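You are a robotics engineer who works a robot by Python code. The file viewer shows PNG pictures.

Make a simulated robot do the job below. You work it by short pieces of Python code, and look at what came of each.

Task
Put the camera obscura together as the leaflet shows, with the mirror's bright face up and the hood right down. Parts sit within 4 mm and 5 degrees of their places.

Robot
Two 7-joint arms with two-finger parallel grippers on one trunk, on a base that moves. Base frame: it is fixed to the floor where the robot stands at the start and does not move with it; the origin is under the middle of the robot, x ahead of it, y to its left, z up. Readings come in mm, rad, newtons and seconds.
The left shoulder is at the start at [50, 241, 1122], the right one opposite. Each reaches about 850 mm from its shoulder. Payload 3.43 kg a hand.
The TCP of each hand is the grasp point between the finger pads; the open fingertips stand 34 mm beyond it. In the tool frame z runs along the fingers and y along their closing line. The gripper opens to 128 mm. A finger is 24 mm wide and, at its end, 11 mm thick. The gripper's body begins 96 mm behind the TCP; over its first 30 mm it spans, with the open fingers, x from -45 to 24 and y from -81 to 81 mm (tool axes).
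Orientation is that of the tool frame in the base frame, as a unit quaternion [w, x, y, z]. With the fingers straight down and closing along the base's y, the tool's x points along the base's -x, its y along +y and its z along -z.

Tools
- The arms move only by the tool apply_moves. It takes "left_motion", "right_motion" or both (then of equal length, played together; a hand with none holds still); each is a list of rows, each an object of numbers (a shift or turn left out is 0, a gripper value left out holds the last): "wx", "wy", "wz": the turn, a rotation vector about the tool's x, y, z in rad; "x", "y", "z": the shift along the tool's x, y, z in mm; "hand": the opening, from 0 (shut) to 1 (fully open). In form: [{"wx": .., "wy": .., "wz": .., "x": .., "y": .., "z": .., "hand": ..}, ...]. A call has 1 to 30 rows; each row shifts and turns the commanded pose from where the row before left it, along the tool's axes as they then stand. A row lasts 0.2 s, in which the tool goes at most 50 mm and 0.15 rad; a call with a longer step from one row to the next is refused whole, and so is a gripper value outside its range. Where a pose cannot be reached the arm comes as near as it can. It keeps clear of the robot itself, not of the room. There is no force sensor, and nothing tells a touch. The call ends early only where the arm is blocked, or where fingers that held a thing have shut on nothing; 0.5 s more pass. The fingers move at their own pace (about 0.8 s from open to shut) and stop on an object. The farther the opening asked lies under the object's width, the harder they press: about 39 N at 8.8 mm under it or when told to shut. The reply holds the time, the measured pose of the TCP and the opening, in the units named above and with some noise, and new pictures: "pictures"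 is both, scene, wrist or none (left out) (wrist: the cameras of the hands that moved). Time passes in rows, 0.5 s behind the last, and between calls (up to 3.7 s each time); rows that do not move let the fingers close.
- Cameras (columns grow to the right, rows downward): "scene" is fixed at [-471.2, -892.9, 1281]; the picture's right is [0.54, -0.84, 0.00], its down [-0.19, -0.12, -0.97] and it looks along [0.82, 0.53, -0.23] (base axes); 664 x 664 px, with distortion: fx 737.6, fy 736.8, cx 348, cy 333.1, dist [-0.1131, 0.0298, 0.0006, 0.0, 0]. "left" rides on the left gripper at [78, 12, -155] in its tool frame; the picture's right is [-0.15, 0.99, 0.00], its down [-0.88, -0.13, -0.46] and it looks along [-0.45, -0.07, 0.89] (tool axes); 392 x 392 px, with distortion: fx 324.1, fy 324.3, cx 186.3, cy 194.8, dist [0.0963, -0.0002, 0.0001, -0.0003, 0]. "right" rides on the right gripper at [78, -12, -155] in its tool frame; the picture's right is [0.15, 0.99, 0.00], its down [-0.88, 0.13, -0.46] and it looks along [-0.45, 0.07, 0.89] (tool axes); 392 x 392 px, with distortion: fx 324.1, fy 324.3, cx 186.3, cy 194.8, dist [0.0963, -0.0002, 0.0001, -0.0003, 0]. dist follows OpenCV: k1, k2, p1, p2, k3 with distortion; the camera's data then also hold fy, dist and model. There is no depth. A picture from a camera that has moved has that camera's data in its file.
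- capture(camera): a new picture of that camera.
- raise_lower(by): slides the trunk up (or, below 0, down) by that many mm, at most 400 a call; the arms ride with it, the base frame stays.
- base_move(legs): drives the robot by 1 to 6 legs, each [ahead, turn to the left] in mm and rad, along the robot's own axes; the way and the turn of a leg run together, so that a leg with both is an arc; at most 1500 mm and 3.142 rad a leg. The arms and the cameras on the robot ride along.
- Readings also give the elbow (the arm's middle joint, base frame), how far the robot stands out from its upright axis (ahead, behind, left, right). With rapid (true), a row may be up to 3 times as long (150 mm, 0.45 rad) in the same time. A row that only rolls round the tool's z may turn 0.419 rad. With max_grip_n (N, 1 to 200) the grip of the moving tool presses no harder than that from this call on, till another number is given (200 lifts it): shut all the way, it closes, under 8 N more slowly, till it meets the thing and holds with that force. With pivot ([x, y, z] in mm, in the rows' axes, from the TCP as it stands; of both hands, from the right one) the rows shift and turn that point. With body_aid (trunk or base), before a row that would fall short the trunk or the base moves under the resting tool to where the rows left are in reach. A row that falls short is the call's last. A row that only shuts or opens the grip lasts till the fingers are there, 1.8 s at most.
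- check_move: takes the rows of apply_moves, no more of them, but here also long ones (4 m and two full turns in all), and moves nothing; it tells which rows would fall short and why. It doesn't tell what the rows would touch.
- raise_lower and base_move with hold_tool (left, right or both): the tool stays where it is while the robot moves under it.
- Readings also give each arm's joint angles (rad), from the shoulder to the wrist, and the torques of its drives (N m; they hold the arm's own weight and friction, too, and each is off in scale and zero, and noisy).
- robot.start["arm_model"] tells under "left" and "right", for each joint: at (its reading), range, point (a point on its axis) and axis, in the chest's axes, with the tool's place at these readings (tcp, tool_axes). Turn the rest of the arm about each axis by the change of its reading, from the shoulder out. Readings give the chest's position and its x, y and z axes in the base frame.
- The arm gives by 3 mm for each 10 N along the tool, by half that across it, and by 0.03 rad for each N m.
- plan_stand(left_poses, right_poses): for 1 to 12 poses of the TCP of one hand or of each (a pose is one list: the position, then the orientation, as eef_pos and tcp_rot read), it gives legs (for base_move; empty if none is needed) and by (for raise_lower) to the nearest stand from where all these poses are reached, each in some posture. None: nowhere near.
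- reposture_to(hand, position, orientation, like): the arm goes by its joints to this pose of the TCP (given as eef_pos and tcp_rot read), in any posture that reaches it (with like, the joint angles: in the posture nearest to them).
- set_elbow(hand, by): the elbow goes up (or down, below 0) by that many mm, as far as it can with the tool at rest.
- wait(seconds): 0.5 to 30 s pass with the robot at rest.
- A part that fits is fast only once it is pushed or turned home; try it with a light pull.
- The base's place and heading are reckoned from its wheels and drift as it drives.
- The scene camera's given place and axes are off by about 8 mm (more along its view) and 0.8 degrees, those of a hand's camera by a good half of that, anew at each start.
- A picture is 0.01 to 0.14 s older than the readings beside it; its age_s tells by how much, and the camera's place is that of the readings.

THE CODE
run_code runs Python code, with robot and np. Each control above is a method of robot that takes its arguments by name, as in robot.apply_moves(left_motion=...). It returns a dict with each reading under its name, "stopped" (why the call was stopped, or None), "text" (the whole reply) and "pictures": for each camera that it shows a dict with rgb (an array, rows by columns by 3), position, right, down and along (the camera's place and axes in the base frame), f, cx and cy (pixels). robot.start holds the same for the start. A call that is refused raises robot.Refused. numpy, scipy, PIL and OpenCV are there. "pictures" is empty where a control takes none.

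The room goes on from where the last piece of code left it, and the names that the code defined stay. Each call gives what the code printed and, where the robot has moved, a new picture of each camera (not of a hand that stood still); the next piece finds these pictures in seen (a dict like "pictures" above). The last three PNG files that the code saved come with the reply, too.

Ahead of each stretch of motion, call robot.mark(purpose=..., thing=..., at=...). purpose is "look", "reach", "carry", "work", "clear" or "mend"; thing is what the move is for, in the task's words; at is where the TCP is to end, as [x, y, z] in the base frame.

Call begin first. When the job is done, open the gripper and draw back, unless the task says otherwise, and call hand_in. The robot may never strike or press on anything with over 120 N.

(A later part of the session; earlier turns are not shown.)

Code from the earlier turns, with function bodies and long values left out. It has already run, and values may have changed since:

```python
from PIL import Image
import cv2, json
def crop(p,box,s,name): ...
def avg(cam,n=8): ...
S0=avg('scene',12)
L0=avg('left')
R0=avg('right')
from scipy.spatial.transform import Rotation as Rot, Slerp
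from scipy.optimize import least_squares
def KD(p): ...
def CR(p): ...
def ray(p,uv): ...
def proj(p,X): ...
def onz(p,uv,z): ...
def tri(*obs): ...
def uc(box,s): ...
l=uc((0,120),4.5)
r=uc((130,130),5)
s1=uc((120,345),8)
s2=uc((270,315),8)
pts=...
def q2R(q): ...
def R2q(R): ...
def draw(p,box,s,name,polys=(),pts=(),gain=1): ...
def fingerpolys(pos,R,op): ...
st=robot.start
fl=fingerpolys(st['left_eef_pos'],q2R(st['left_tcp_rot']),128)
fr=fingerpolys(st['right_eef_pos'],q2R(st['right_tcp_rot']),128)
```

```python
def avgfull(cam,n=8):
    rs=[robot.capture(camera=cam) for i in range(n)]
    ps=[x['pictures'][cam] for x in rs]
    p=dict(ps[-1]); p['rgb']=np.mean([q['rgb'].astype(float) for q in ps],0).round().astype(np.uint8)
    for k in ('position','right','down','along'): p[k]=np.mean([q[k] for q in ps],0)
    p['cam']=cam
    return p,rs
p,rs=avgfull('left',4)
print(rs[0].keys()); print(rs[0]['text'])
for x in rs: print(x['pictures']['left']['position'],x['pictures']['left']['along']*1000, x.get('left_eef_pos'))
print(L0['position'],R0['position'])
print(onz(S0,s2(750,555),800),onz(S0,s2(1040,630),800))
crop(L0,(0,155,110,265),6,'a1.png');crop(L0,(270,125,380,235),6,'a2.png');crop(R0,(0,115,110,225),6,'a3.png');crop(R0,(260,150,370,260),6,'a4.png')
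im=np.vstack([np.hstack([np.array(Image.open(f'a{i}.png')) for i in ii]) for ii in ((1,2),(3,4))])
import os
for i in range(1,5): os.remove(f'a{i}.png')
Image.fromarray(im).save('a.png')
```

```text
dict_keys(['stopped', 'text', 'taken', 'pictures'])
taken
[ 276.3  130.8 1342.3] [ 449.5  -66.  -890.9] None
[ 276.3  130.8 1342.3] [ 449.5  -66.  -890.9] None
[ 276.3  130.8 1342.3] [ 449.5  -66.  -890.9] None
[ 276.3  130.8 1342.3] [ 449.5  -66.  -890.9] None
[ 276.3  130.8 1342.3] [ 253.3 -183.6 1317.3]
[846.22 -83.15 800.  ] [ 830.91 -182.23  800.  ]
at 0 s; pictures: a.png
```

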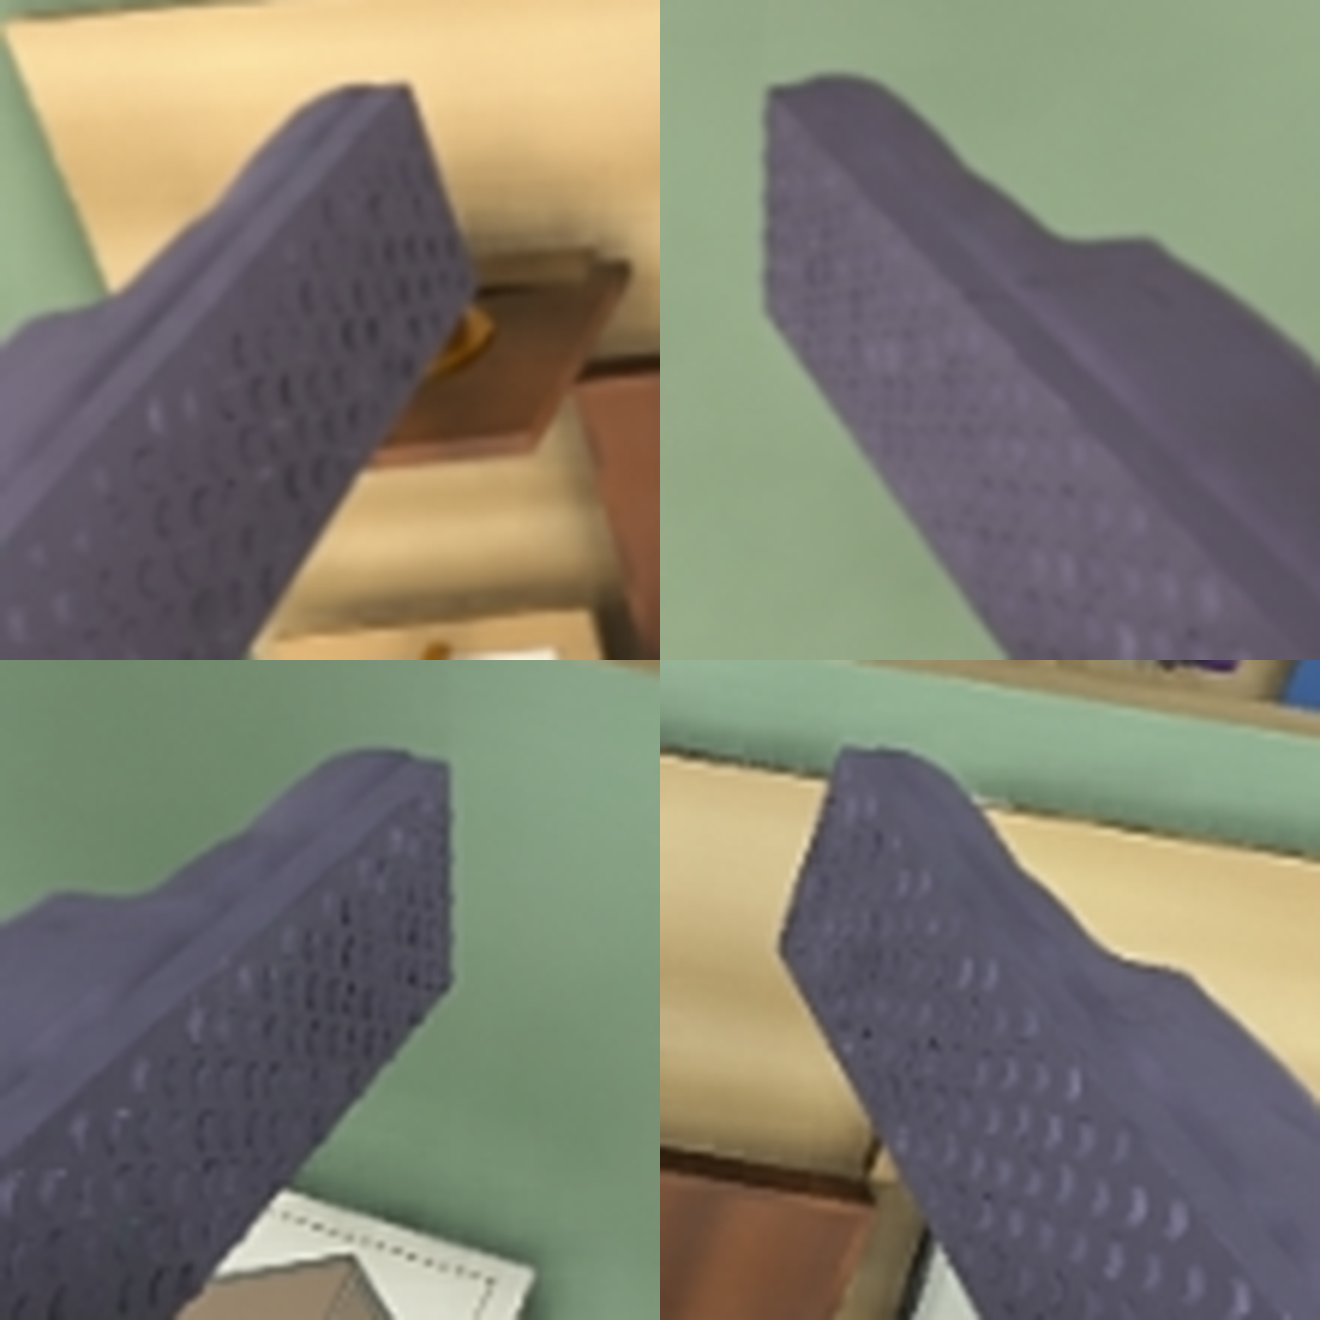

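```python
S0['cam']='scene';L0['cam']='left';R0['cam']='right'
for p,h in((L0,'left'),(R0,'right')):
    p['tp']=np.array(st[h+'_eef_pos']);p['tR']=q2R(st[h+'_tcp_rot']);p['op']=128
    print(p['tR'].T@(p['position']-p['tp']),(p['tR'].T@CR(p)).T.round(4).tolist())
def pin(pos,R,p,X):
    c=(np.atleast_2d(X)-pos)@R; x=c[:,0]/c[:,2];y=c[:,1]/c[:,2];k1,k2,p1,p2,k3=p['dist'];r2=x*x+y*y
    g=1+k1*r2+k2*r2*r2
    return np.stack([p['f']*(x*g+2*p1*x*y+p2*(r2+2*x*x))+p['cx'],p['fy']*(y*g+p1*(r2+2*y*y)+2*p2*x*y)+p['cy']],1)
# finger observations: (picture, tool pos, tool R, opening, sx, sy, extra y, uv)
a1=uc((0,155),6);a2=uc((270-110,125),6);a3=uc((0,115-110),6);a4=uc((260-110,150-110),6);sf=uc((50,120),5)
FO=[(L0,L0,1,-1,0,a1(410,83)),(L0,L0,-1,-1,0,a1(477,290)),(L0,L0,1,1,0,a2(768,89)),(L0,L0,-1,1,0,a2(766,312)),
    (R0,R0,1,-1,0,a3(449,763)),(R0,R0,-1,-1,0,a3(453,988)),(R0,R0,1,1,0,a4(842,746)),(R0,R0,-1,1,0,a4(779,950)),
    (S0,L0,1,-1,0,sf(384,660)),(S0,L0,-1,-1,9,sf(454,655)),(S0,R0,1,-1,0,sf(1030,821)),(S0,R0,-1,-1,9,sf(1105,812))]
CAMS=['scene','left','right']
def bundle(pts,FO,cons=None,verbose=True):
    names=list(pts); pics=[]
    for v in pts.values():
        for p,uv in v:
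            if p['cam']!='scene' and not any(p is q for q in pics): pics.append(p)
    X0=np.concatenate([tri(*pts[k])[0] for k in names])
    n0=21; n1=n0+6*len(pics)
    def cam(x,p,own=True):
        i=CAMS.index(p['cam'])*6; R=CR(p); d=x[i:i+6].copy()
        if own:
            for j,q in enumerate(pics):
                if q is p: d=d+x[n0+6*j:n0+6*j+6]
        return p['position']+R@d[:3],R@Rot.from_rotvec(d[3:]/1000).as_matrix()
    def res(x,split=False):
        out=[x[0:3]/[6,6,10],x[3:6]/10,x[6:9]/3.5,x[9:12]/7,x[12:15]/3.5,x[15:18]/7,x[18:21]/[1.5,0.7,1],(x[n0:n1].reshape(-1,6)/[.5,.5,.5,1.5,1.5,1.5]).ravel()]
        C={}
        def cc(p):
            if id(p) not in C: C[id(p)]=cam(x,p)
            return C[id(p)]
        fo=[]
        for p,t,sx,sy,ey,uv in FO:
            X=t['tp']+t['tR']@np.array([sx*(12+x[19]),sy*(t['op']/2+x[18]+ey),34+x[20]])
            fo.append((pin(*cc(p),p,X)[0]-uv)/0.7)
        po={}
        Xs={k:x[n1+3*i:n1+3*i+3] for i,k in enumerate(names)}
        for k in names:
            po[k]=np.concatenate([(pin(*cc(p),p,Xs[k])[0]-uv)/0.5 for p,uv in pts[k]])
        co=np.array(cons(Xs)) if cons else np.zeros(0)
        if split: return fo,po,co,Xs
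        return np.concatenate(out+fo+list(po.values())+[co])
    sol=least_squares(res,np.concatenate([np.zeros(n1),X0]),loss='soft_l1',f_scale=2,x_scale='jac')
    x=sol.x; fo,po,co,Xs=res(x,True)
    sd=np.sqrt(np.diag(np.linalg.inv(sol.jac.T@sol.jac)))
    if verbose:
        for i,c in enumerate(CAMS): print(c,x[6*i:6*i+6],sd[6*i:6*i+6])
        print('finger',x[18:21],np.array(fo).ravel()*.7); print('own',x[n0:n1].reshape(-1,6))
        for i,k in enumerate(names): print(k,Xs[k].round(1),'sd',sd[n1+3*i:n1+3*i+3].round(1),'res',(po[k]*.5).round(1))
    CAL.update({c:x[6*i:6*i+6] for i,c in enumerate(CAMS)}); CAL['f']=x[18:21]
    for j,q in enumerate(pics): q['own']=x[n0+6*j:n0+6*j+6]
    return Xs
CAL={}
def C(p):
    d=CAL[p['cam']]+p.get('own',0); R=CR(p); q=dict(p); R2=R@Rot.from_rotvec(d[3:]/1000).as_matrix()
    q['position']=p['position']+R@d[:3]; q['right'],q['down'],q['along']=R2.T; return q
pts.pop('hood_nl',None)
def level(X,ks,s=0.3):
    z=np.array([X[k][2] for k in ks if k in X]); return list((z-z.mean())/s)
def cons(X):
    return level(X,['tray_near_right','tray_near_left','tray_far_right'])+level(X,['mir_nr','mir_nl','mir_fl','mir_fr'])+level(X,['scr_nr','scr_nl','scr_fl','scr_fr'])+level(X,['lens_tl','lens_tr'])+level(X,['hood_nl_s','hood_fr'])+level(X,['hood_top_l','hood_top_r'])
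X=bundle(pts,FO,cons)
zt=X['tray_near_right'][2]-6
print(onz(C(S0),s2(750,558),zt),onz(C(S0),s2(1040,630),zt))
```

```text
[  76.41    9.64 -154.27] [[-0.144, 0.9896, -0.0021], [-0.8824, -0.1294, -0.4523], [-0.4478, -0.0633, 0.8919]]
[  76.77  -12.05 -154.05] [[0.1477, 0.989, -0.0008], [-0.8812, 0.1312, -0.4543], [-0.4492, 0.0678, 0.8909]]
scene [ 0.43 -9.7  -6.11  7.49  5.81  1.56] [3.34 3.45 5.92 2.96 3.29 2.19]
left [ 4.97 -2.72  4.59  1.02  3.62 -5.83] [1.   0.95 1.72 3.55 4.   2.67]
right [ 2.19  1.8   1.16  2.8   3.4  -3.25] [1.   1.02 1.73 3.81 3.86 2.83]
finger [ 1.17 -0.2  -0.17] [ 0.   -0.07  0.3  -0.15 -0.04 -0.08  0.01  0.06  0.19  0.28 -0.18 -0.01  0.28 -0.1  -0.2  -0.31  0.03  0.37  0.64  0.18 -0.11 -0.56  0.4  -0.48]
own [[ 0.08 -0.05  0.08  0.05  0.16 -0.25]
 [ 0.04  0.04  0.02  0.13  0.15 -0.15]]
tray_near_right [ 425.7 -187.8  829.8] sd [1.6 1.3 2.3] res [-0.2  0.2 -0.1  0.  -0.4 -0.3]
tray_near_left [436.1 190.3 829.9] sd [1.7 1.6 2.3] res [ 0.  -0.1  0.1 -0.1]
tray_far_right [ 754.2 -195.8  830. ] sd [3.6 1.9 2.3] res [ 0.5 -0.5  0.6  0.2]
mir_nr [530.6  72.5 841.1] sd [2.1 1.4 2.7] res [0.3 0.1 0.2 2.1]
mir_nl [520.5 170.  841.1] sd [2.2 1.6 2.7] res [ 0.4 -0.1  0.4  2. ]
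mir_fl [630.6 179.3 840.8] sd [3.  1.9 2.7] res [-0.4  0.1 -0.4 -1.9]
mir_fr [640.8  83.6 840.8] sd [2.9 1.6 2.7] res [-0.4  0.4 -0.7 -1.9 -0.1 -0.2]
lens_tl [514.8 -41.  933.2] sd [1.6 1.  1.8] res [-0.3 -0.  -0.   0.4 -0.4  0.1]
lens_tr [ 512.8 -139.5  933.3] sd [1.7 1.1 1.8] res [-0.2  0.3 -0.4  0.5]
hood_nl_s [551.1  56.4 845.3] sd [2.1 1.4 2.4] res [-0.2  0.1  0.1  0.  -0.2  0. ]
hood_fr [745.4 -69.  845.3] sd [3.4 1.7 2.5] res [ 0.2 -0.3  0.3 -0.1]
hood_top_l [641.4  41.3 905.5] sd [2.6 1.4 2.2] res [ 0.3 -0.4  0.5 -0. ]
hood_top_r [637.7 -52.9 905.3] sd [2.5 1.4 2.1] res [-0.2  0.2 -0.3 -0.1]
scr_nl [629.5 -79.2 844.7] sd [2.6 1.4 2.4] res [ 0.  -0.2  0.1 -0.1  0.2 -0.5]
scr_nr [ 626.2 -177.7  844.7] sd [2.5 1.5 2.4] res [ 0.2 -0.1  0.1 -0.6  0.5 -0.9]
scr_fl [724.  -83.6 844.7] sd [3.2 1.6 2.4] res [-0.1  0.3 -0.3  0.2]
scr_fr [ 718.8 -182.1  844.8] sd [3.2 1.8 2.4] res [0.1 0.1 0.  0.6]
knob_n [ 636.1 -128.6  855.6] sd [2.6 1.4 2.4] res [-0.2  0.2  0.2  0.1 -0.1  0.3]
knob_f [ 713.8 -130.4  855.7] sd [3.1 1.6 2.5] res [-0.1  0.2 -0.1  0.2]
[845.   -95.18 823.75] [ 830.13 -193.19  823.75]
at 0 s; pictures: none, as the robot has not moved
```

```python
def cons(X):
    return level(X,['tray_near_right','tray_near_left','tray_far_right'])+level(X,['scr_nr','scr_nl','scr_fl','scr_fr'])+level(X,['lens_tl','lens_tr'])+level(X,['hood_nl_s','hood_fr'])+level(X,['hood_top_l','hood_top_r'])
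X=bundle(pts,FO,cons,False)
for k in X:
    if k.startswith('mir'): print(k,X[k])
s=C(S0)
print('table edge',onz(s,(100,413),824),onz(s,(663,583),824),onz(C(L0),(0,137),824),onz(C(L0),(345,101),824))
print('table back',onz(s,(290,350),824),onz(s,(363,364),824))
print('leaflet',onz(s,(385,442),824),onz(s,(612,519),824),onz(s,(663,478),824))
th=np.linspace(0,2*np.pi,40)
circ=lambda r,z:np.stack([r*np.cos(th),r*np.sin(th),0*th+z],1)
draw(s,(0,330,330,664),3.5,'a.png',[circ(280,300),circ(280,400),circ(200,500),circ(200,820)],gain=1.5)
dn=[0,0,1,0]
for h in('left','right'):
    try: print(h,robot.plan_stand(**{h+'_poses':[[885,-193,1000]+dn,[885,-193,940]+dn]})['text'])
    except Exception as e: print(e)
```

```text
mir_nr [529.09  72.15 843.91]
mir_nl [518.58 169.07 844.37]
mir_fl [634.32 180.85 833.81]
mir_fr [644.35  84.64 834.37]
table edge [399.07 231.79 824.  ] [ 345.67 -807.42  824.  ] [ 392.3  -176.73  824.  ] [410.62 359.58 824.  ]
table back [995.22 214.72 824.  ] [979.81 -14.33 824.  ]
leaflet [ 567.12 -309.06  824.  ] [ 479.09 -716.47  824.  ] [ 657.88 -753.65  824.  ]
left legs: [[0.0, -1.25], [237.2, 0.0], [0.0, 0.202]]
by: 100.0
right legs: [[0.0, -0.785], [106.1, 0.0], [0.0, 1.833]]
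by: 100.0
at 0 s; pictures: scene, a.png
```

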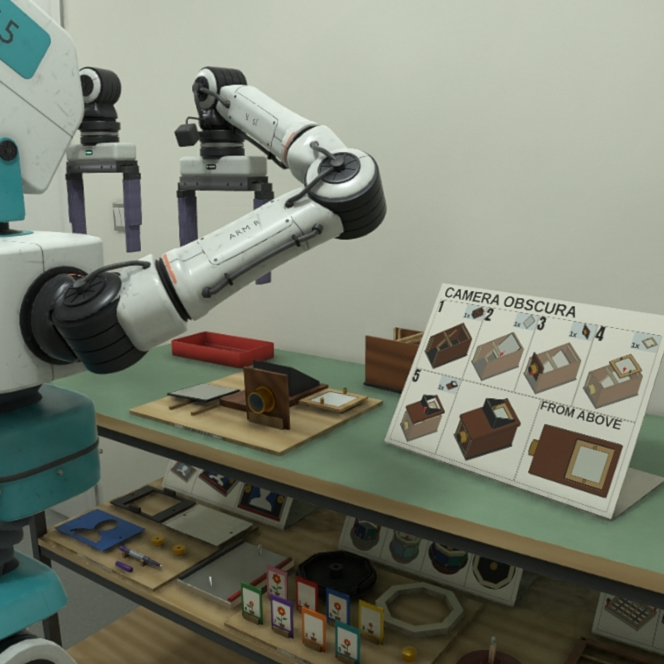

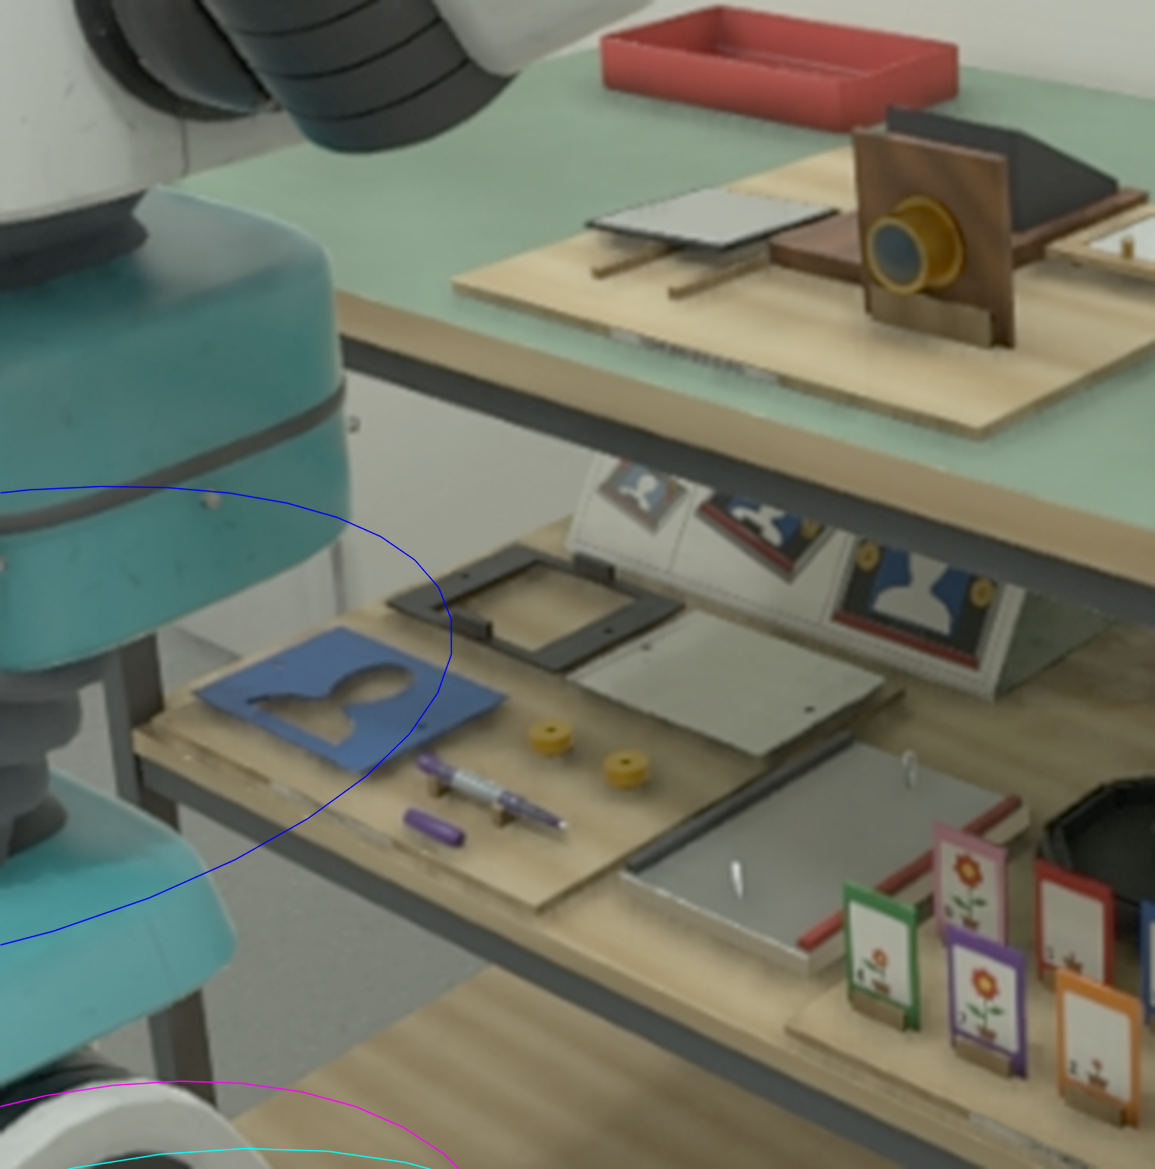

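```python
AM=robot.start['arm_model']
def fk(h,q,full=False):
    m=AM[h];R=np.eye(3);t=np.zeros(3);P=[]
    for i in range(7):
        a=np.array(m['axis'][i]);a=a/np.linalg.norm(a);p=np.array(m['point'][i]);P.append(R@p+t)
        Ri=Rot.from_rotvec(a*(q[i]-m['at'][i])).as_matrix();t=t+R@(p-Ri@p);R=R@Ri
    out=(R@np.array(m['tcp'])+t,R@np.array(m['tool_axes']).T)
    return out+(np.array(P),) if full else out
Rz=lambda d:Rot.from_euler('z',d,degrees=True).as_matrix()
Ry=lambda d:Rot.from_euler('y',d,degrees=True).as_matrix()
Rx=lambda d:Rot.from_euler('x',d,degrees=True).as_matrix()
DN=np.diag([-1.,1,-1])
def T(yaw,tilt=0): # yaw: where the hand camera looks; tilt>0: fingers lean that way
    return Rz(yaw)@Ry(-tilt)@DN
def ik(h,pos,R,stand,q0):
    x,y,hd,zc=stand;B=Rz(hd);p=B.T@(np.array(pos)-[x,y,zc]);Rr=B.T@R
    lo,hi=np.array(AM[h]['range']).T;q0=np.clip(q0,lo+.03,hi-.03)
    def f(q):
        a,b=fk(h,q);return np.concatenate([a-p,300*Rot.from_matrix(b@Rr.T).as_rotvec(),0.5*(q-q0)])
    s=least_squares(f,q0,bounds=(lo+.02,hi-.02),max_nfev=60);return s.x,np.linalg.norm(s.fun[:6])
Pp=np.array(AM['right']['point']);print(np.linalg.norm(Pp[3]-Pp[1]),np.linalg.norm(Pp[5]-Pp[3]))
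for e in (0.035,0.2,0.4,0.6,1,2,2.51):
    q=np.array(AM['right']['at']);q[3]=e;P_=fk('right',q,True)[2];print(e,np.linalg.norm(P_[5]-P_[1]))
s=C(S0)
o,d=ray(s,s2(765,165));print('box top near-front',o+d*np.hypot(*(np.array([847,-98])-o[:2]))/np.hypot(*d[:2]))
print(onz(s,s2(1005,98),929),onz(s,s2(1185,238),929),onz(s,s2(765,165),929))
o,d=ray(s,(442.5,283));
for t_ in (1280,1300,1320,1340,1360):print(o+d*t_)
```

```text
310.5536024585772 300.5894875074642
0.035 610.4364860215846
0.2 610.7815882307355
0.4 605.6330904441546
0.6 594.4349794200537
1 554.3972502894089
2 363.2906353181301
2.51 227.6647852218207
box top near-front [847.83 -99.37 931.84]
[ 966.22 -107.97  929.  ] [ 845.29 -227.34  929.  ] [858.19 -93.15 929.  ]
[ 667.99 -362.27 1092.92]
[ 685.89 -353.93 1089.76]
[ 703.79 -345.6  1086.6 ]
[ 721.69 -337.26 1083.43]
[ 739.59 -328.92 1080.27]
at 0 s; pictures: none, as the robot has not moved
```

```python
def legs2pose(legs,p=(2.9,0.7,0.002)):
    x,y,h=p
    for a,t in legs:
        if abs(t)<1e-6: x+=a*np.cos(h);y+=a*np.sin(h)
        else: r_=a/t;x+=r_*(np.sin(h+t)-np.sin(h));y-=r_*(np.cos(h+t)-np.cos(h));h+=t
    return np.array([x,y,np.degrees(h)])
poses={'look':([880,-140,1060],T(-98)),'mirpick':([510,118,862],T(-174,-40)),'mirup':([875,-310,1050],T(-98,5)),'mirin':([878,-265,966],T(-98,5)),
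'lenspick':([514,-90,950],T(-1)),'lensup':([514,-90,1060],T(-1)),'lensover':([900,-112,1060],T(-98)),'lensin':([900,-112,948],T(-98)),
'scrpick':([675,-130,880],T(-91)),'scrin':([880,-240,965],T(-98)),'hoodpick':([640,-6,915],T(-2)),'hoodover':([888,-192,1040],T(-98))}
def ps(P):
    try:
        o=robot.plan_stand(right_poses=[list(map(float,p))+list(map(float,R2q(R))) for p,R in P]); return o['text'],(legs2pose(o['legs']) if o.get('legs') else None)
    except Exception as e: return str(e)
print(ps(poses.values()))
for x_ in (760,800,850,900,920,940,970,1000): print(x_,ps([([x_,-150,960],T(-98))]))
print(onz(C(R0),(305,9),60),onz(C(R0),(347,12),60),onz(C(R0),(355,0),60))
for stand in ([80,-75,60,1222],[80,-150,65,1222],[80,-200,75,1222]):
    print(stand,np.array(stand[:2])+(Rz(stand[2])@[50,-241,0])[:2]);q=np.array(AM['right']['at'])
    for k,(p,R) in poses.items():
        q,e=ik('right',p,R,stand,q);P_=fk('right',q,True)[2];print('  ',k,q,round(e,1),(Rz(stand[2])@P_[3]+[stand[0],stand[1],stand[3]]).round())
```

```text
('legs: None\nby: None', None)
760 ('legs: [[75.0, 0.0], [0.0, 1.047]]\nby: 0.0', array([77.9 ,  0.85, 60.1 ]))
800 ('legs: [[0.0, -0.785], [106.1, 0.0], [0.0, 1.833]]\nby: 0.0', array([ 78.1 , -74.14,  60.16]))
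850 ('legs: [[0.0, -0.785], [106.1, 0.0], [0.0, 1.833]]\nby: 0.0', array([ 78.1 , -74.14,  60.16]))
900 ('legs: None\nby: None', None)
920 ('legs: None\nby: None', None)
940 ('legs: None\nby: None', None)
970 ('legs: None\nby: None', None)
1000 ('legs: None\nby: None', None)
[154.25 196.72  60.  ] [146.53 332.98  60.  ] [113.26 344.47  60.  ]
[80, -75, 60, 1222] [ 313.71 -152.2 ]
   look [ 1.88  1.43 -1.65  0.86 -1.69  1.77 -0.97] 0.0 [ 607. -253. 1239.]
   mirpick [ 1.03  0.78 -1.68  2.19 -2.64  1.94  2.37] 0.0 [ 591.  -81. 1100.]
   mirup [ 1.32  1.64 -1.05  0.73 -1.85  1.78 -1.32] 0.1 [ 582. -308. 1232.]
   mirin [ 1.15  1.61 -1.29  0.83 -1.55  1.52 -1.17] 0.0 [ 586. -301. 1225.]
   lenspick [ 0.37  2.12 -0.85  2.49 -1.53  0.93 -1.51] 15.6 [ 530. -324. 1365.]
   lensup [ 0.7   2.29 -0.65  2.49 -1.09  1.27 -1.69] 8.1 [ 467. -370. 1381.]
   lensover [-0.78  2.13 -0.1   0.63 -0.56  1.42 -1.19] 0.0 [ 607. -173. 1323.]
   lensin [-1.07  2.07  0.01  0.68 -0.48  1.2  -1.21] 0.0 [ 619. -167. 1277.]
   scrpick [-0.51  2.35 -0.74  1.94 -0.43  0.32 -1.12] 0.0 [ 571. -169. 1395.]
   scrin [-0.57  2.   -0.63  0.84 -0.34  1.13 -1.45] 0.0 [ 601. -229. 1312.]
   hoodpick [-0.46  2.25 -0.27  2.   -1.14  0.66 -1.78] 0.0 [ 577. -186. 1383.]
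   hoodover [-0.43  1.99 -0.33  0.79 -0.73  1.36 -1.24] 0.0 [ 595. -237. 1325.]
[80, -150, 65, 1222] [ 319.55 -206.54]
   look [ 1.88  1.43 -1.65  0.88 -1.68  1.77 -0.86] 0.0 [ 621. -281. 1239.]
   mirpick [ 1.08  0.72 -1.64  2.02 -2.56  1.9   2.35] 0.1 [ 583.  -89. 1106.]
   mirup [ 1.51  1.71 -1.26  0.89 -1.8   1.8  -1.15] 0.0 [ 591. -359. 1229.]
   mirin [ 1.38  1.66 -1.5   0.93 -1.56  1.53 -1.02] 0.0 [ 598. -344. 1225.]
   lenspick [ 1.18  1.8  -1.39  2.49 -1.68  1.38 -1.27] 2.4 [ 579. -377. 1244.]
   lensup [ 1.4   1.79 -1.08  2.47 -1.29  1.74 -1.27] 0.0 [ 578. -378. 1240.]
   lensover [ 1.63  1.26 -1.27  0.63 -1.86  1.79 -0.96] 0.0 [ 629. -228. 1235.]
   lensin [ 1.3   1.29 -1.3   0.67 -1.63  1.52 -0.93] 0.0 [ 628. -239. 1200.]
   scrpick [ 1.16  1.82 -1.61  1.94 -1.64  1.14 -0.29] 0.0 [ 574. -383. 1244.]
   scrin [ 1.31  1.66 -1.44  0.94 -1.48  1.48 -1.01] 0.0 [ 599. -343. 1226.]
   hoodpick [ 1.26  1.5  -1.48  1.91 -1.66  1.38 -1.55] 0.0 [ 616. -300. 1211.]
   hoodover [ 1.51  1.52 -1.28  0.86 -1.73  1.75 -0.97] 0.0 [ 614. -306. 1226.]
[80, -200, 75, 1222] [ 325.73 -214.08]
   look [ 1.87  1.61 -1.54  0.92 -1.78  1.82 -0.84] 0.0 [ 628. -287. 1225.]
   mirpick [ 1.2   0.83 -1.74  1.99 -2.44  1.83  2.46] 0.0 [ 587.  -70. 1137.]
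   mirup [ 1.56  1.9  -1.32  0.95 -1.8   1.81 -1.1 ] 0.0 [ 594. -371. 1228.]
   mirin [ 1.59  1.85 -1.66  0.99 -1.61  1.56 -0.98] 0.0 [ 602. -356. 1219.]
   lenspick [ 1.34  1.92 -1.56  2.49 -1.68  1.39 -1.23] 3.3 [ 592. -374. 1242.]
   lensup [ 1.53  1.91 -1.2   2.48 -1.29  1.76 -1.22] 0.0 [ 592. -373. 1233.]
   lensover [ 1.64  1.45 -1.27  0.69 -1.85  1.81 -0.92] 0.0 [ 635. -239. 1232.]
   lensin [ 1.32  1.49 -1.45  0.73 -1.49  1.47 -0.89] 0.0 [ 634. -250. 1213.]
   scrpick [ 1.24  1.96 -1.72  1.95 -1.62  1.1  -0.25] 0.0 [ 585. -383. 1252.]
   scrin [ 1.36  1.84 -1.55  1.   -1.42  1.44 -0.98] 0.0 [ 603. -353. 1236.]
   hoodpick [ 1.33  1.65 -1.58  1.92 -1.64  1.33 -1.52] 0.0 [ 625. -298. 1223.]
   hoodover [ 1.47  1.71 -1.28  0.91 -1.68  1.73 -0.93] 0.0 [ 619. -318. 1230.]
at 0 s; pictures: scene
```

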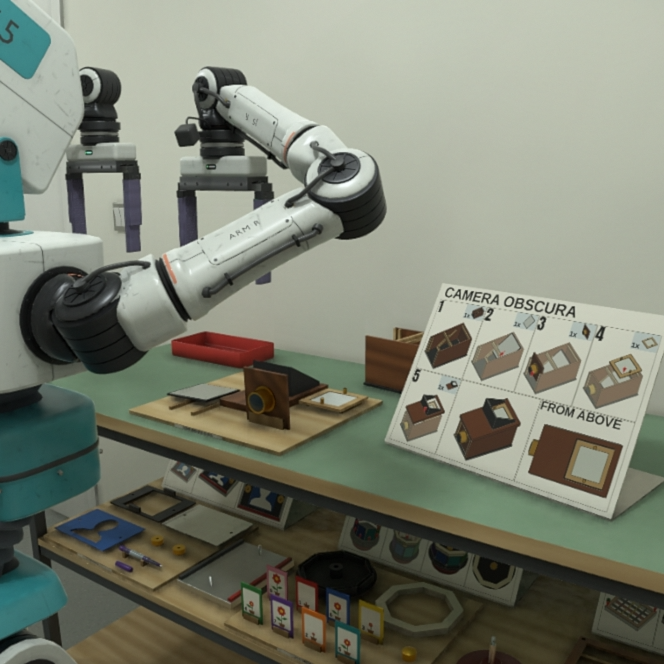

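```python
def ps2(PL,PR):
    f=lambda P:[list(map(float,p))+list(map(float,R2q(R))) for p,R in P]
    o=robot.plan_stand(left_poses=f(PL),right_poses=f(PR)); return (legs2pose(o['legs']) if o.get('legs') else o.get('legs')),o.get('by')
for bx in (75,150):
  for hd in (0,30,45,-30,-45):
    sl=np.array([bx,0,0])+Rz(hd)@[50,241,0]; sr=np.array([bx,0,0])+Rz(hd)@[50,-241,0]
    print(bx,hd,ps2([(sl+[565,0,960],T(90))],[(sr+[565,0,960],T(-90))]))
s=C(S0);rr=C(R0);ll=C(L0)
u=uc((0,330),3.5);r3=uc((0,100),3.3)
print(tri((s,u(540,903)),(rr,r3(990,62))))
print(tri((s,u(785,1026)),(rr,(76,76))))
for z in (150,200,250): print(z,onz(rr,(0,33),z),onz(rr,(360,106),z))
```

```text
75 0 (array([77.9 ,  0.85,  0.11]), 100.0)
75 30 (array([77.9 ,  0.85, 30.14]), 100.0)
75 45 (None, None)
75 -30 (array([ 77.9 ,   0.85, -29.91]), 100.0)
75 -45 (None, None)
150 0 (None, None)
150 30 (None, None)
150 45 (None, None)
150 -30 (None, None)
150 -45 (None, None)
(array([420.56, 143.38, 458.17]), array([1.26, 1.26]))
(array([ 281.47, -304.95,  681.71]), array([98.55, 98.55]))
150 [ 370.45 -746.23  150.  ] [411.01 448.77 150.  ]
200 [ 365.53 -721.99  200.  ] [404.35 421.81 200.  ]
250 [ 360.6  -697.76  250.  ] [397.69 394.85 250.  ]
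at 0 s; pictures: scene
```

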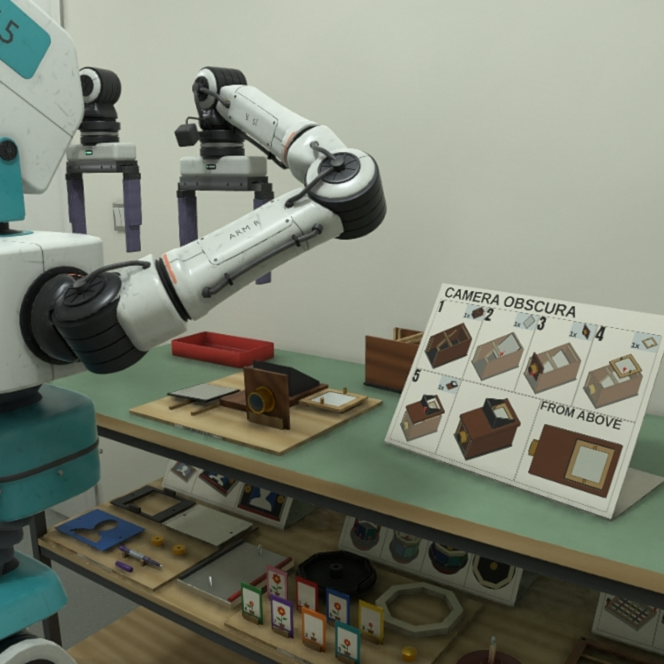

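```python
end=np.array([80,-175,0])+Rz(66)@[330,-172,1263]
robot.mark(purpose='reach',thing='camera obscura parts and box',at=end.round().tolist())
o=robot.raise_lower(by=100);print(o['stopped'])
o=robot.base_move(legs=[[0,-1.16],[192,0],[0,2.31]]);print(o['text']);last=o
```

```text
None
time: 11.7
left_eef_pos: [105.4, 192.7, 1287.1]
left_tcp_rot: [0.0, -0.556, 0.831, 0.0]
left_opening: 127.7
left_joint angles: [2.176, 0.513, -1.332, 1.646, 2.197, -2.011, 1.344]
left_joint torques: [11.03, -0.62, 5.08, -2.74, 0.01, -0.02, 0.03]
left_elbow: [-160.4, 221.6, 1385.3]
right_eef_pos: [366.5, 60.7, 1261.2]
right_tcp_rot: [0.0, -0.557, 0.831, 0.0]
right_opening: 128.0
right_joint angles: [2.135, 0.709, -1.3, 1.848, -0.925, 2.012, -1.791]
right_joint torques: [9.51, -1.54, 5.02, -3.07, -0.11, -0.15, 0.08]
right_elbow: [574.2, -103.2, 1358.5]
trunk travel left (down, up): [-393.0, 8.0]
robot x, y, heading: [80.6, -178.1, 1.184]
stands out: [398.0, 280.0, 443.0, 494.0]
chest position: [81.6, -177.5, 1221.3]
chest axes: [[0.3808, 0.9246, 0.0], [-0.9246, 0.3808, -0.0001], [-0.0001, 0.0, 1.0]]
at 12 s; pictures: scene, right, left
```

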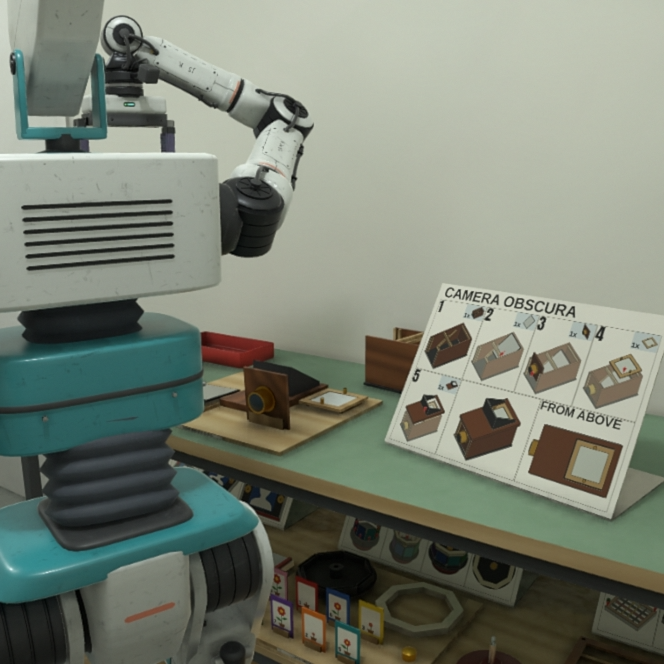

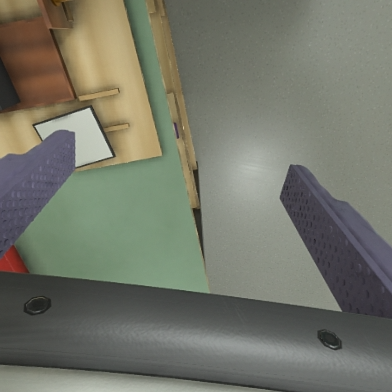

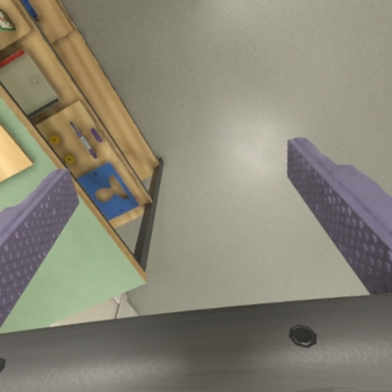

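```python
def pose(o,h='right'): return np.array(o[h+'_eef_pos'],float),q2R(o[h+'_tcp_rot'])
def snap(n=6):
    p=avg('right',n);p['cam']='right';p['tp'],p['tR']=pose(last);p['op']=last['right_opening'];p['cmd']=(CMD[0].copy(),CMD[1].copy());return p
def ssnap(n=6):
    p=avg('scene',n);p['cam']='scene';return p
CMD=list(pose(last))
R1=snap()
def plan(wps,hand=None,step=42,ang=0.13,start=None,ease=True,blend=0):
    p0,R0_=start or CMD
    Ps=[np.array(p0,float)]+[np.array(w[0],float) for w in wps];Rs=[R0_]+[w[1] for w in wps]
    c=[max(np.linalg.norm(Ps[i+1]-Ps[i])/(wps[i][2] if len(wps[i])>2 else step),Rot.from_matrix(Rs[i].T@Rs[i+1]).magnitude()/ang,1e-3) for i in range(len(wps))]
    t=np.concatenate([[0],np.cumsum(c)]);n=int(np.ceil(t[-1]))
    w=np.ones(n)
    if ease and n>=3: w=np.concatenate([[.5],np.ones(n-1),[.5]])
    ts=np.minimum(np.cumsum(w)/w.sum()*t[-1],t[-1]);sl=Slerp(t,Rot.from_matrix(Rs))
    at=lambda x:np.array([np.interp(x,t,np.array(Ps)[:,k]) for k in range(3)])
    rows=[];p,R=Ps[0],Rs[0];h0=last['right_opening']/128
    for i,x in enumerate(ts):
        b=min(blend,x,t[-1]-x);pn=np.mean([at(x+e*b) for e in np.linspace(-1,1,9)],0);Rn=sl(x).as_matrix()
        d=R.T@(pn-p);wv=Rot.from_matrix(R.T@Rn).as_rotvec()
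        row=dict(zip(('x','y','z','wx','wy','wz'),map(float,np.concatenate([d,wv]))))
        if hand is not None: row['hand']=float(hand/128)
        rows.append(row);p,R=pn,Rn
    return rows,(p,R)
def report(o):
    p,R=pose(o);print('stopped',o['stopped'],'pos',p,'err',(p-CMD[0]).round(1),'rot err deg',np.degrees(Rot.from_matrix(R@CMD[1].T).as_rotvec()).round(2),'open',o['right_opening'])
    print(' q',o['right_joint angles'],'tau',o['right_joint torques'],'elbow',o['right_elbow'],'chest',o['chest position'])
def check(wps,**k):
    rows,e=plan(wps,**k);print(len(rows),robot.check_move(right_motion=rows[:30])['text'])
def go(wps,hand=None,opts={},**k):
    global last
    rows,e=plan(wps,hand,**k);assert len(rows)<=30,len(rows)
    last=robot.apply_moves(right_motion=rows,**opts);CMD[:]=e;report(last)
    if last['stopped']: print(last['text']);CMD[:]=pose(last);raise RuntimeError('stopped')
def grip(mm,**opts):
    global last
    last=robot.apply_moves(right_motion=[{'hand':mm/128}],**opts);report(last)
w1=([640,-110,1120],T(-15));w2=([860,-140,1050],T(-98))
check([w1,w2])
```

```text
24 right hand would fall short: row 9, 10, 11, 12 (row 9: joint 1, 6 at its end (1 is at the shoulder); short by 12.0 mm and 0.035 rad; another posture of the arm reaches the last pose; with body_aid the robot looks for a place from which the rows are in reach)
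at 12 s; pictures: scene
```

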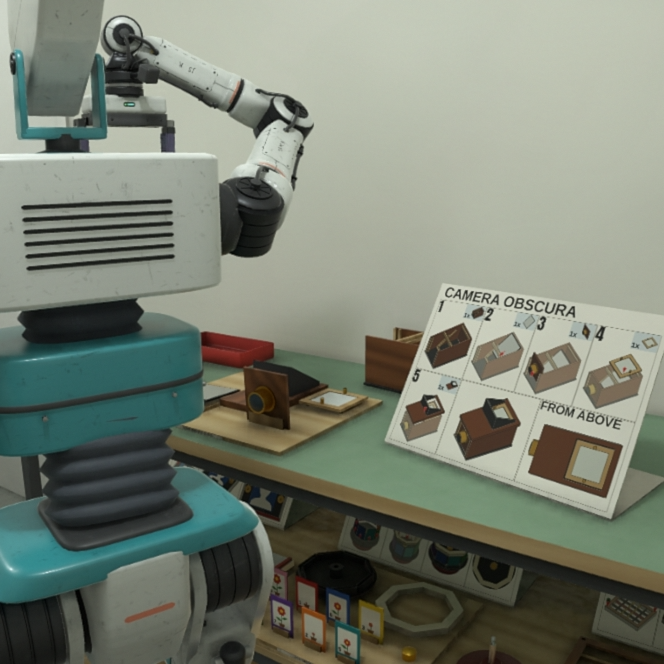

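```python
w0=([490,30,1130],T(30,5));w1=([660,-70,1075],T(-20,8));w2=([860,-140,1045],T(-98))
check([w0,w1,w2],blend=2)
check([w1,w2],blend=2)
check([w0,w1],blend=2)
```

```text
24 every row is in reach
24 every row is in reach
13 every row is in reach
at 12 s; pictures: scene
```

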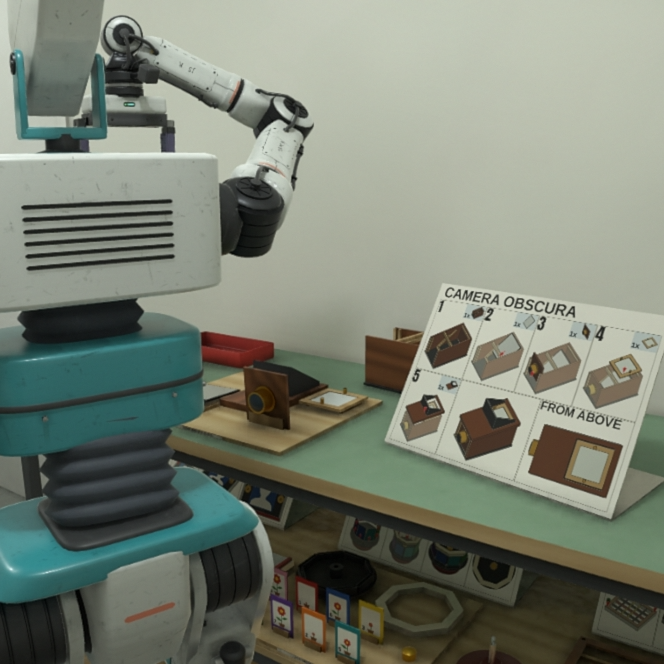

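```python
robot.mark(purpose='look',thing='camera obscura box',at=w1[0])
go([w1]);R2=snap();S2=ssnap()
crop(R2,(0,0,392,320),3.5,'a.png')
```

```text
stopped None pos [ 660.4  -70.6 1074.9] err [ 0.4 -0.6 -0.1] rot err deg [-0.21  0.12  0.13] open 128.0
 q [2.068, 1.648, -1.742, 2.021, -1.599, 1.927, -1.265] tau [4.65, -6.09, 6.14, -0.54, -0.32, -0.01, 0.13] elbow [609.4, -344.7, 1215.9] chest [81.6, -177.4, 1220.8]
at 15 s; pictures: scene, right, a.png
```

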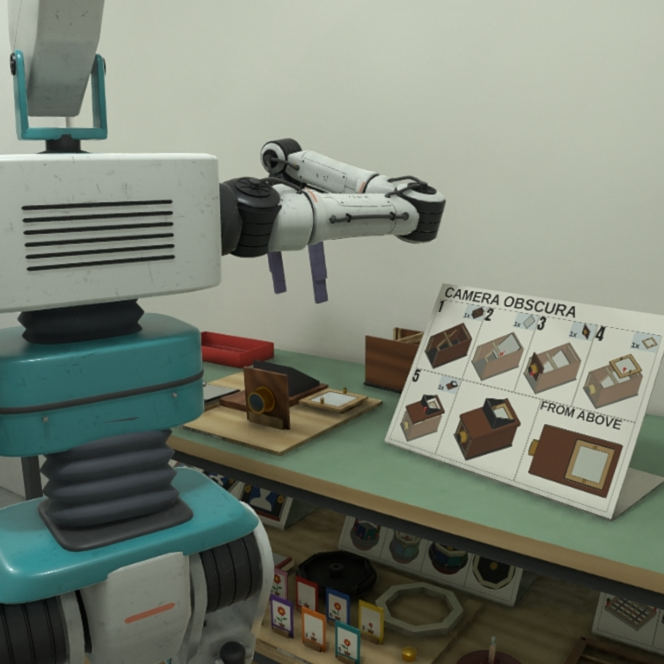

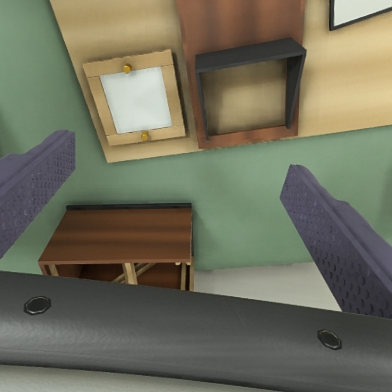

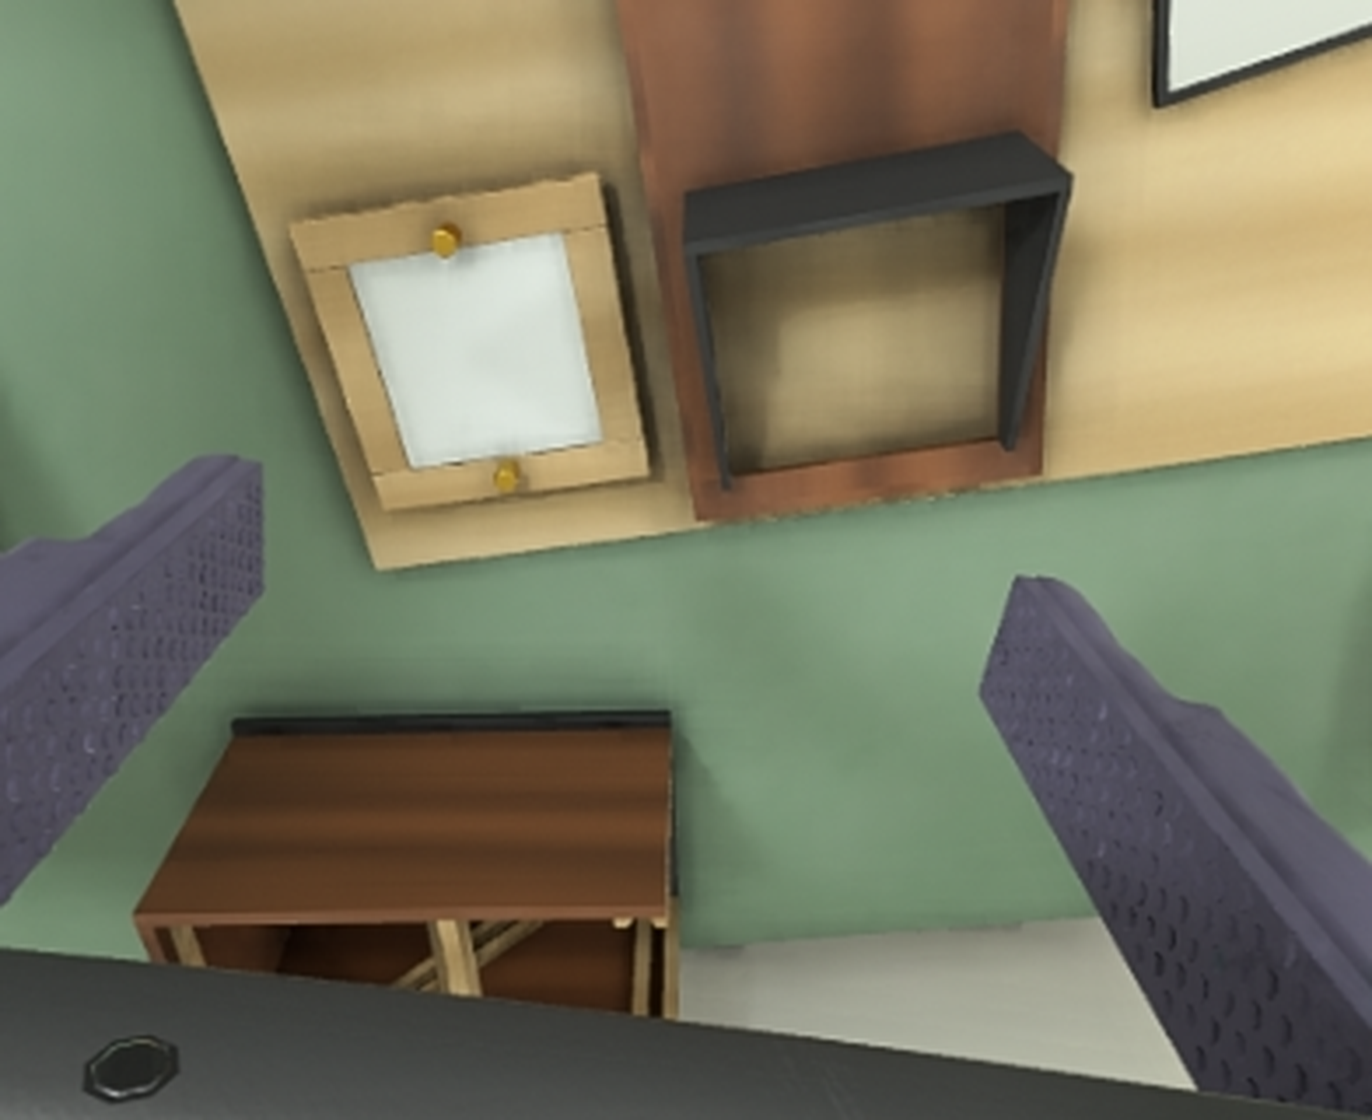

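```python
u2=uc((0,0),3.5);c=C(R2)
for k,uv,z in [('scr_nl',(598,175),844.7),('scr_nr',(291,225),844.7),('scr_fl',(649,474),844.7),('scr_fr',(386,510),844.7),('tray_far_right',(377,570),830),('hood_fr',(696,521),845.3)]:
    print(k,onz(c,u2(*uv),z),X[k])
print('box',onz(c,u2(136,913),931),onz(c,u2(666,909),931),onz(c,u2(233,719),824),onz(c,u2(669,711),824))
print('back edge',onz(c,u2(700,948),824),onz(c,u2(1090,918),824))
print(onz(C(R1),(161.5,154),830),X['tray_near_left'])
for p in (R1,R2): print(p['tR'].T@(p['position']-p['tp']),(p['tR'].T@CR(p)).T.round(4).tolist())
crop(R1,(0,0,180,190),6,'a.png')
draw(C(S2),(250,230,350,320),10,'b.png',fingerpolys(R2['tp'],R2['tR'],130))
```

```text
scr_nl [632.86 -85.98 844.7 ] [630.09 -79.7  842.6 ]
scr_nr [ 629.32 -182.43  844.7 ] [ 626.8  -178.54  842.61]
scr_fl [729.76 -90.16 844.7 ] [724.93 -84.12 842.61]
scr_fr [ 726.05 -186.37  844.7 ] [ 719.69 -182.84  842.7 ]
tray_far_right [ 756.06 -203.88  830.  ] [ 754.79 -196.64  828.29]
hood_fr [750.55 -77.03 845.3 ] [746.36 -69.46 843.24]
box [ 823.44 -291.63  931.  ] [ 855.99 -107.34  931.  ] [ 817.47 -291.33  824.  ] [ 847.33 -106.05  824.  ]
back edge [ 993.28 -118.67  824.  ] [1002.48   67.65  824.  ]
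[441.74 179.41 830.  ] [436.05 190.59 828.23]
[  76.63  -12.67 -153.5 ] [[0.1455, 0.9894, -0.0014], [-0.8812, 0.129, -0.4548], [-0.4498, 0.0674, 0.8906]]
[  77.09  -12.3  -154.51] [[0.1447, 0.9895, 0.0001], [-0.8811, 0.1289, -0.455], [-0.4502, 0.0657, 0.8905]]
at 15 s; pictures: a.png, b.png
```

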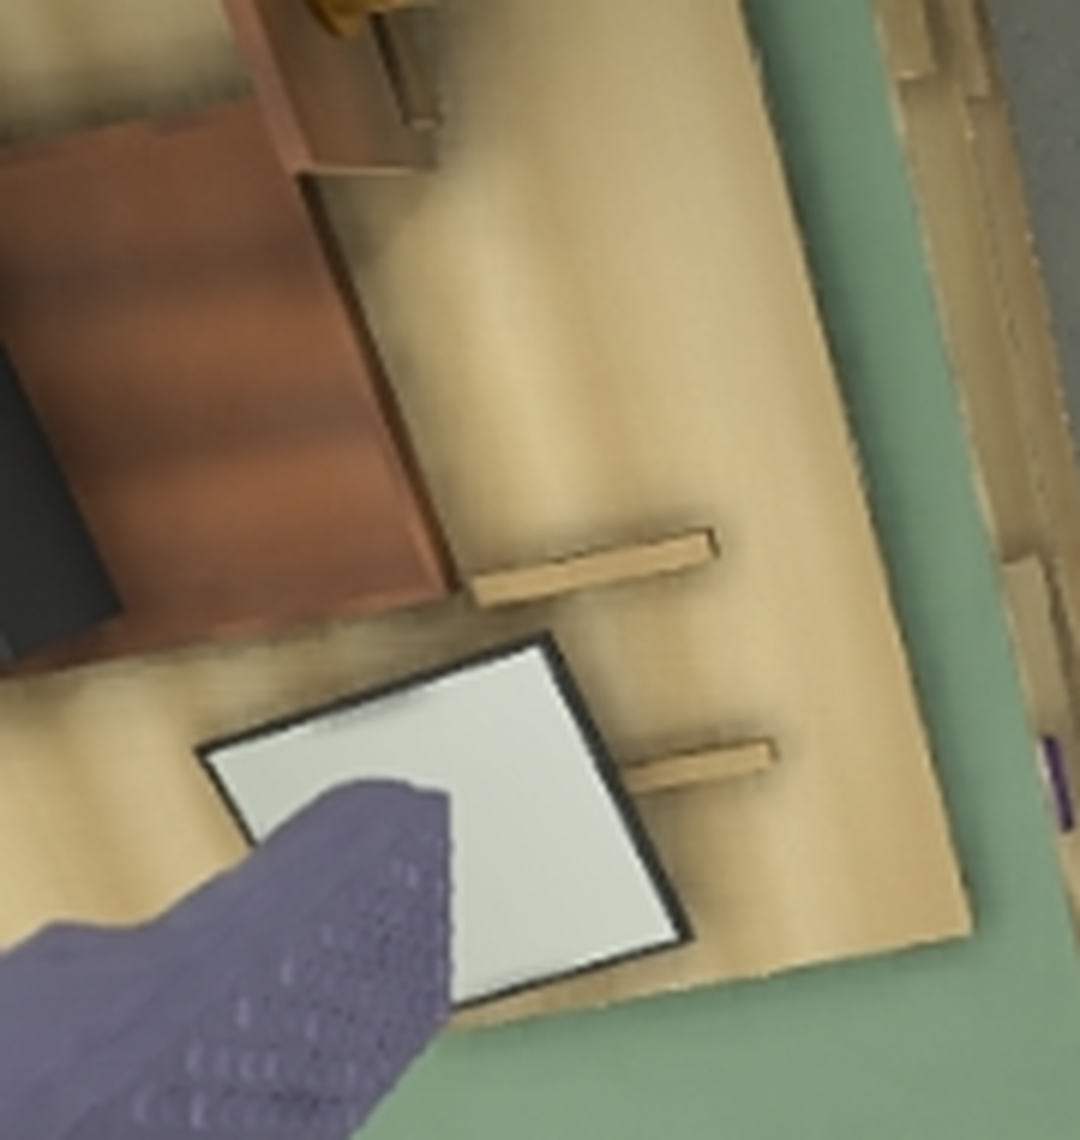

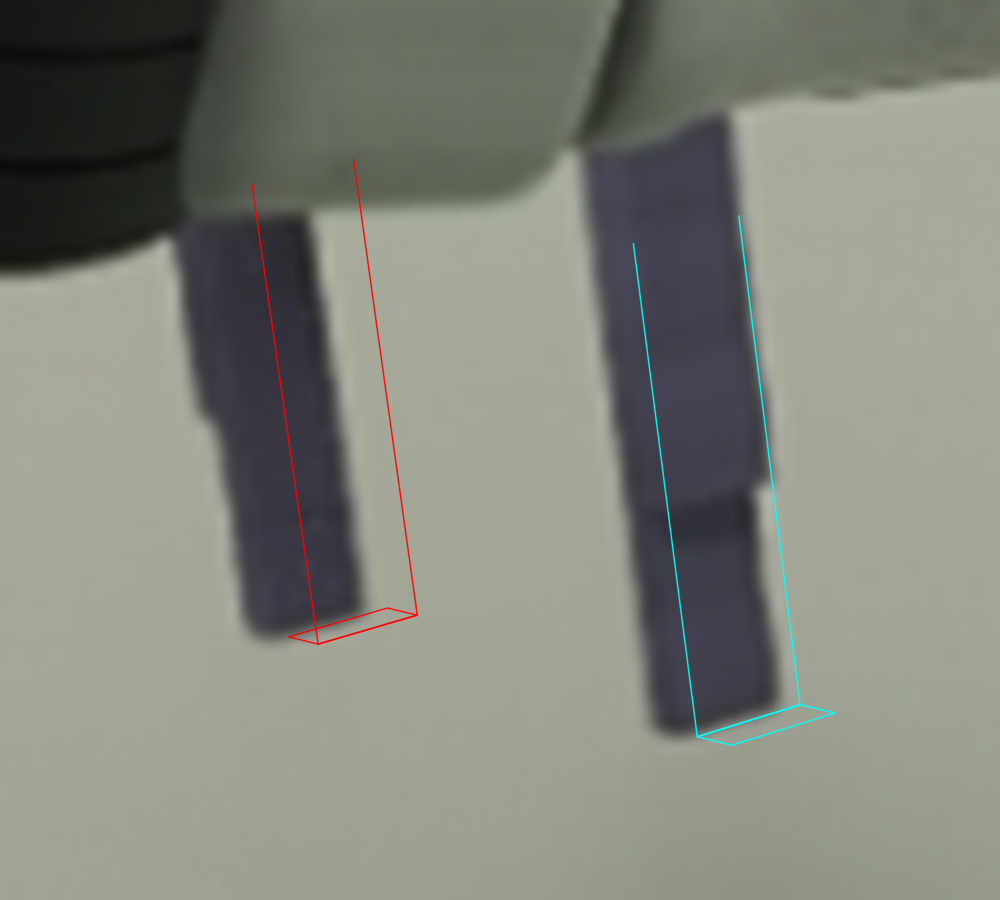

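```python
w2=([892,-168,1015],T(-99.5))
check([w2])
robot.mark(purpose='look',thing='camera obscura box',at=w2[0])
go([w2]);R3=snap(10);S3=ssnap()
draw(R3,(50,0,330,300),4.5,'a.png',gain=1.4)
```

```text
12 every row is in reach
stopped None pos [ 892.4 -166.9 1015.1] err [0.4 1.1 0.1] rot err deg [0.11 0.4  0.01] open 128.0
 q [1.934, 1.492, -1.866, 0.846, -1.588, 1.644, -0.874] tau [5.98, -5.59, 5.32, 0.03, -0.17, -0.24, 0.14] elbow [625.1, -298.7, 1231.4] chest [81.8, -177.2, 1221.2]
at 17 s; pictures: scene, right, a.png
```

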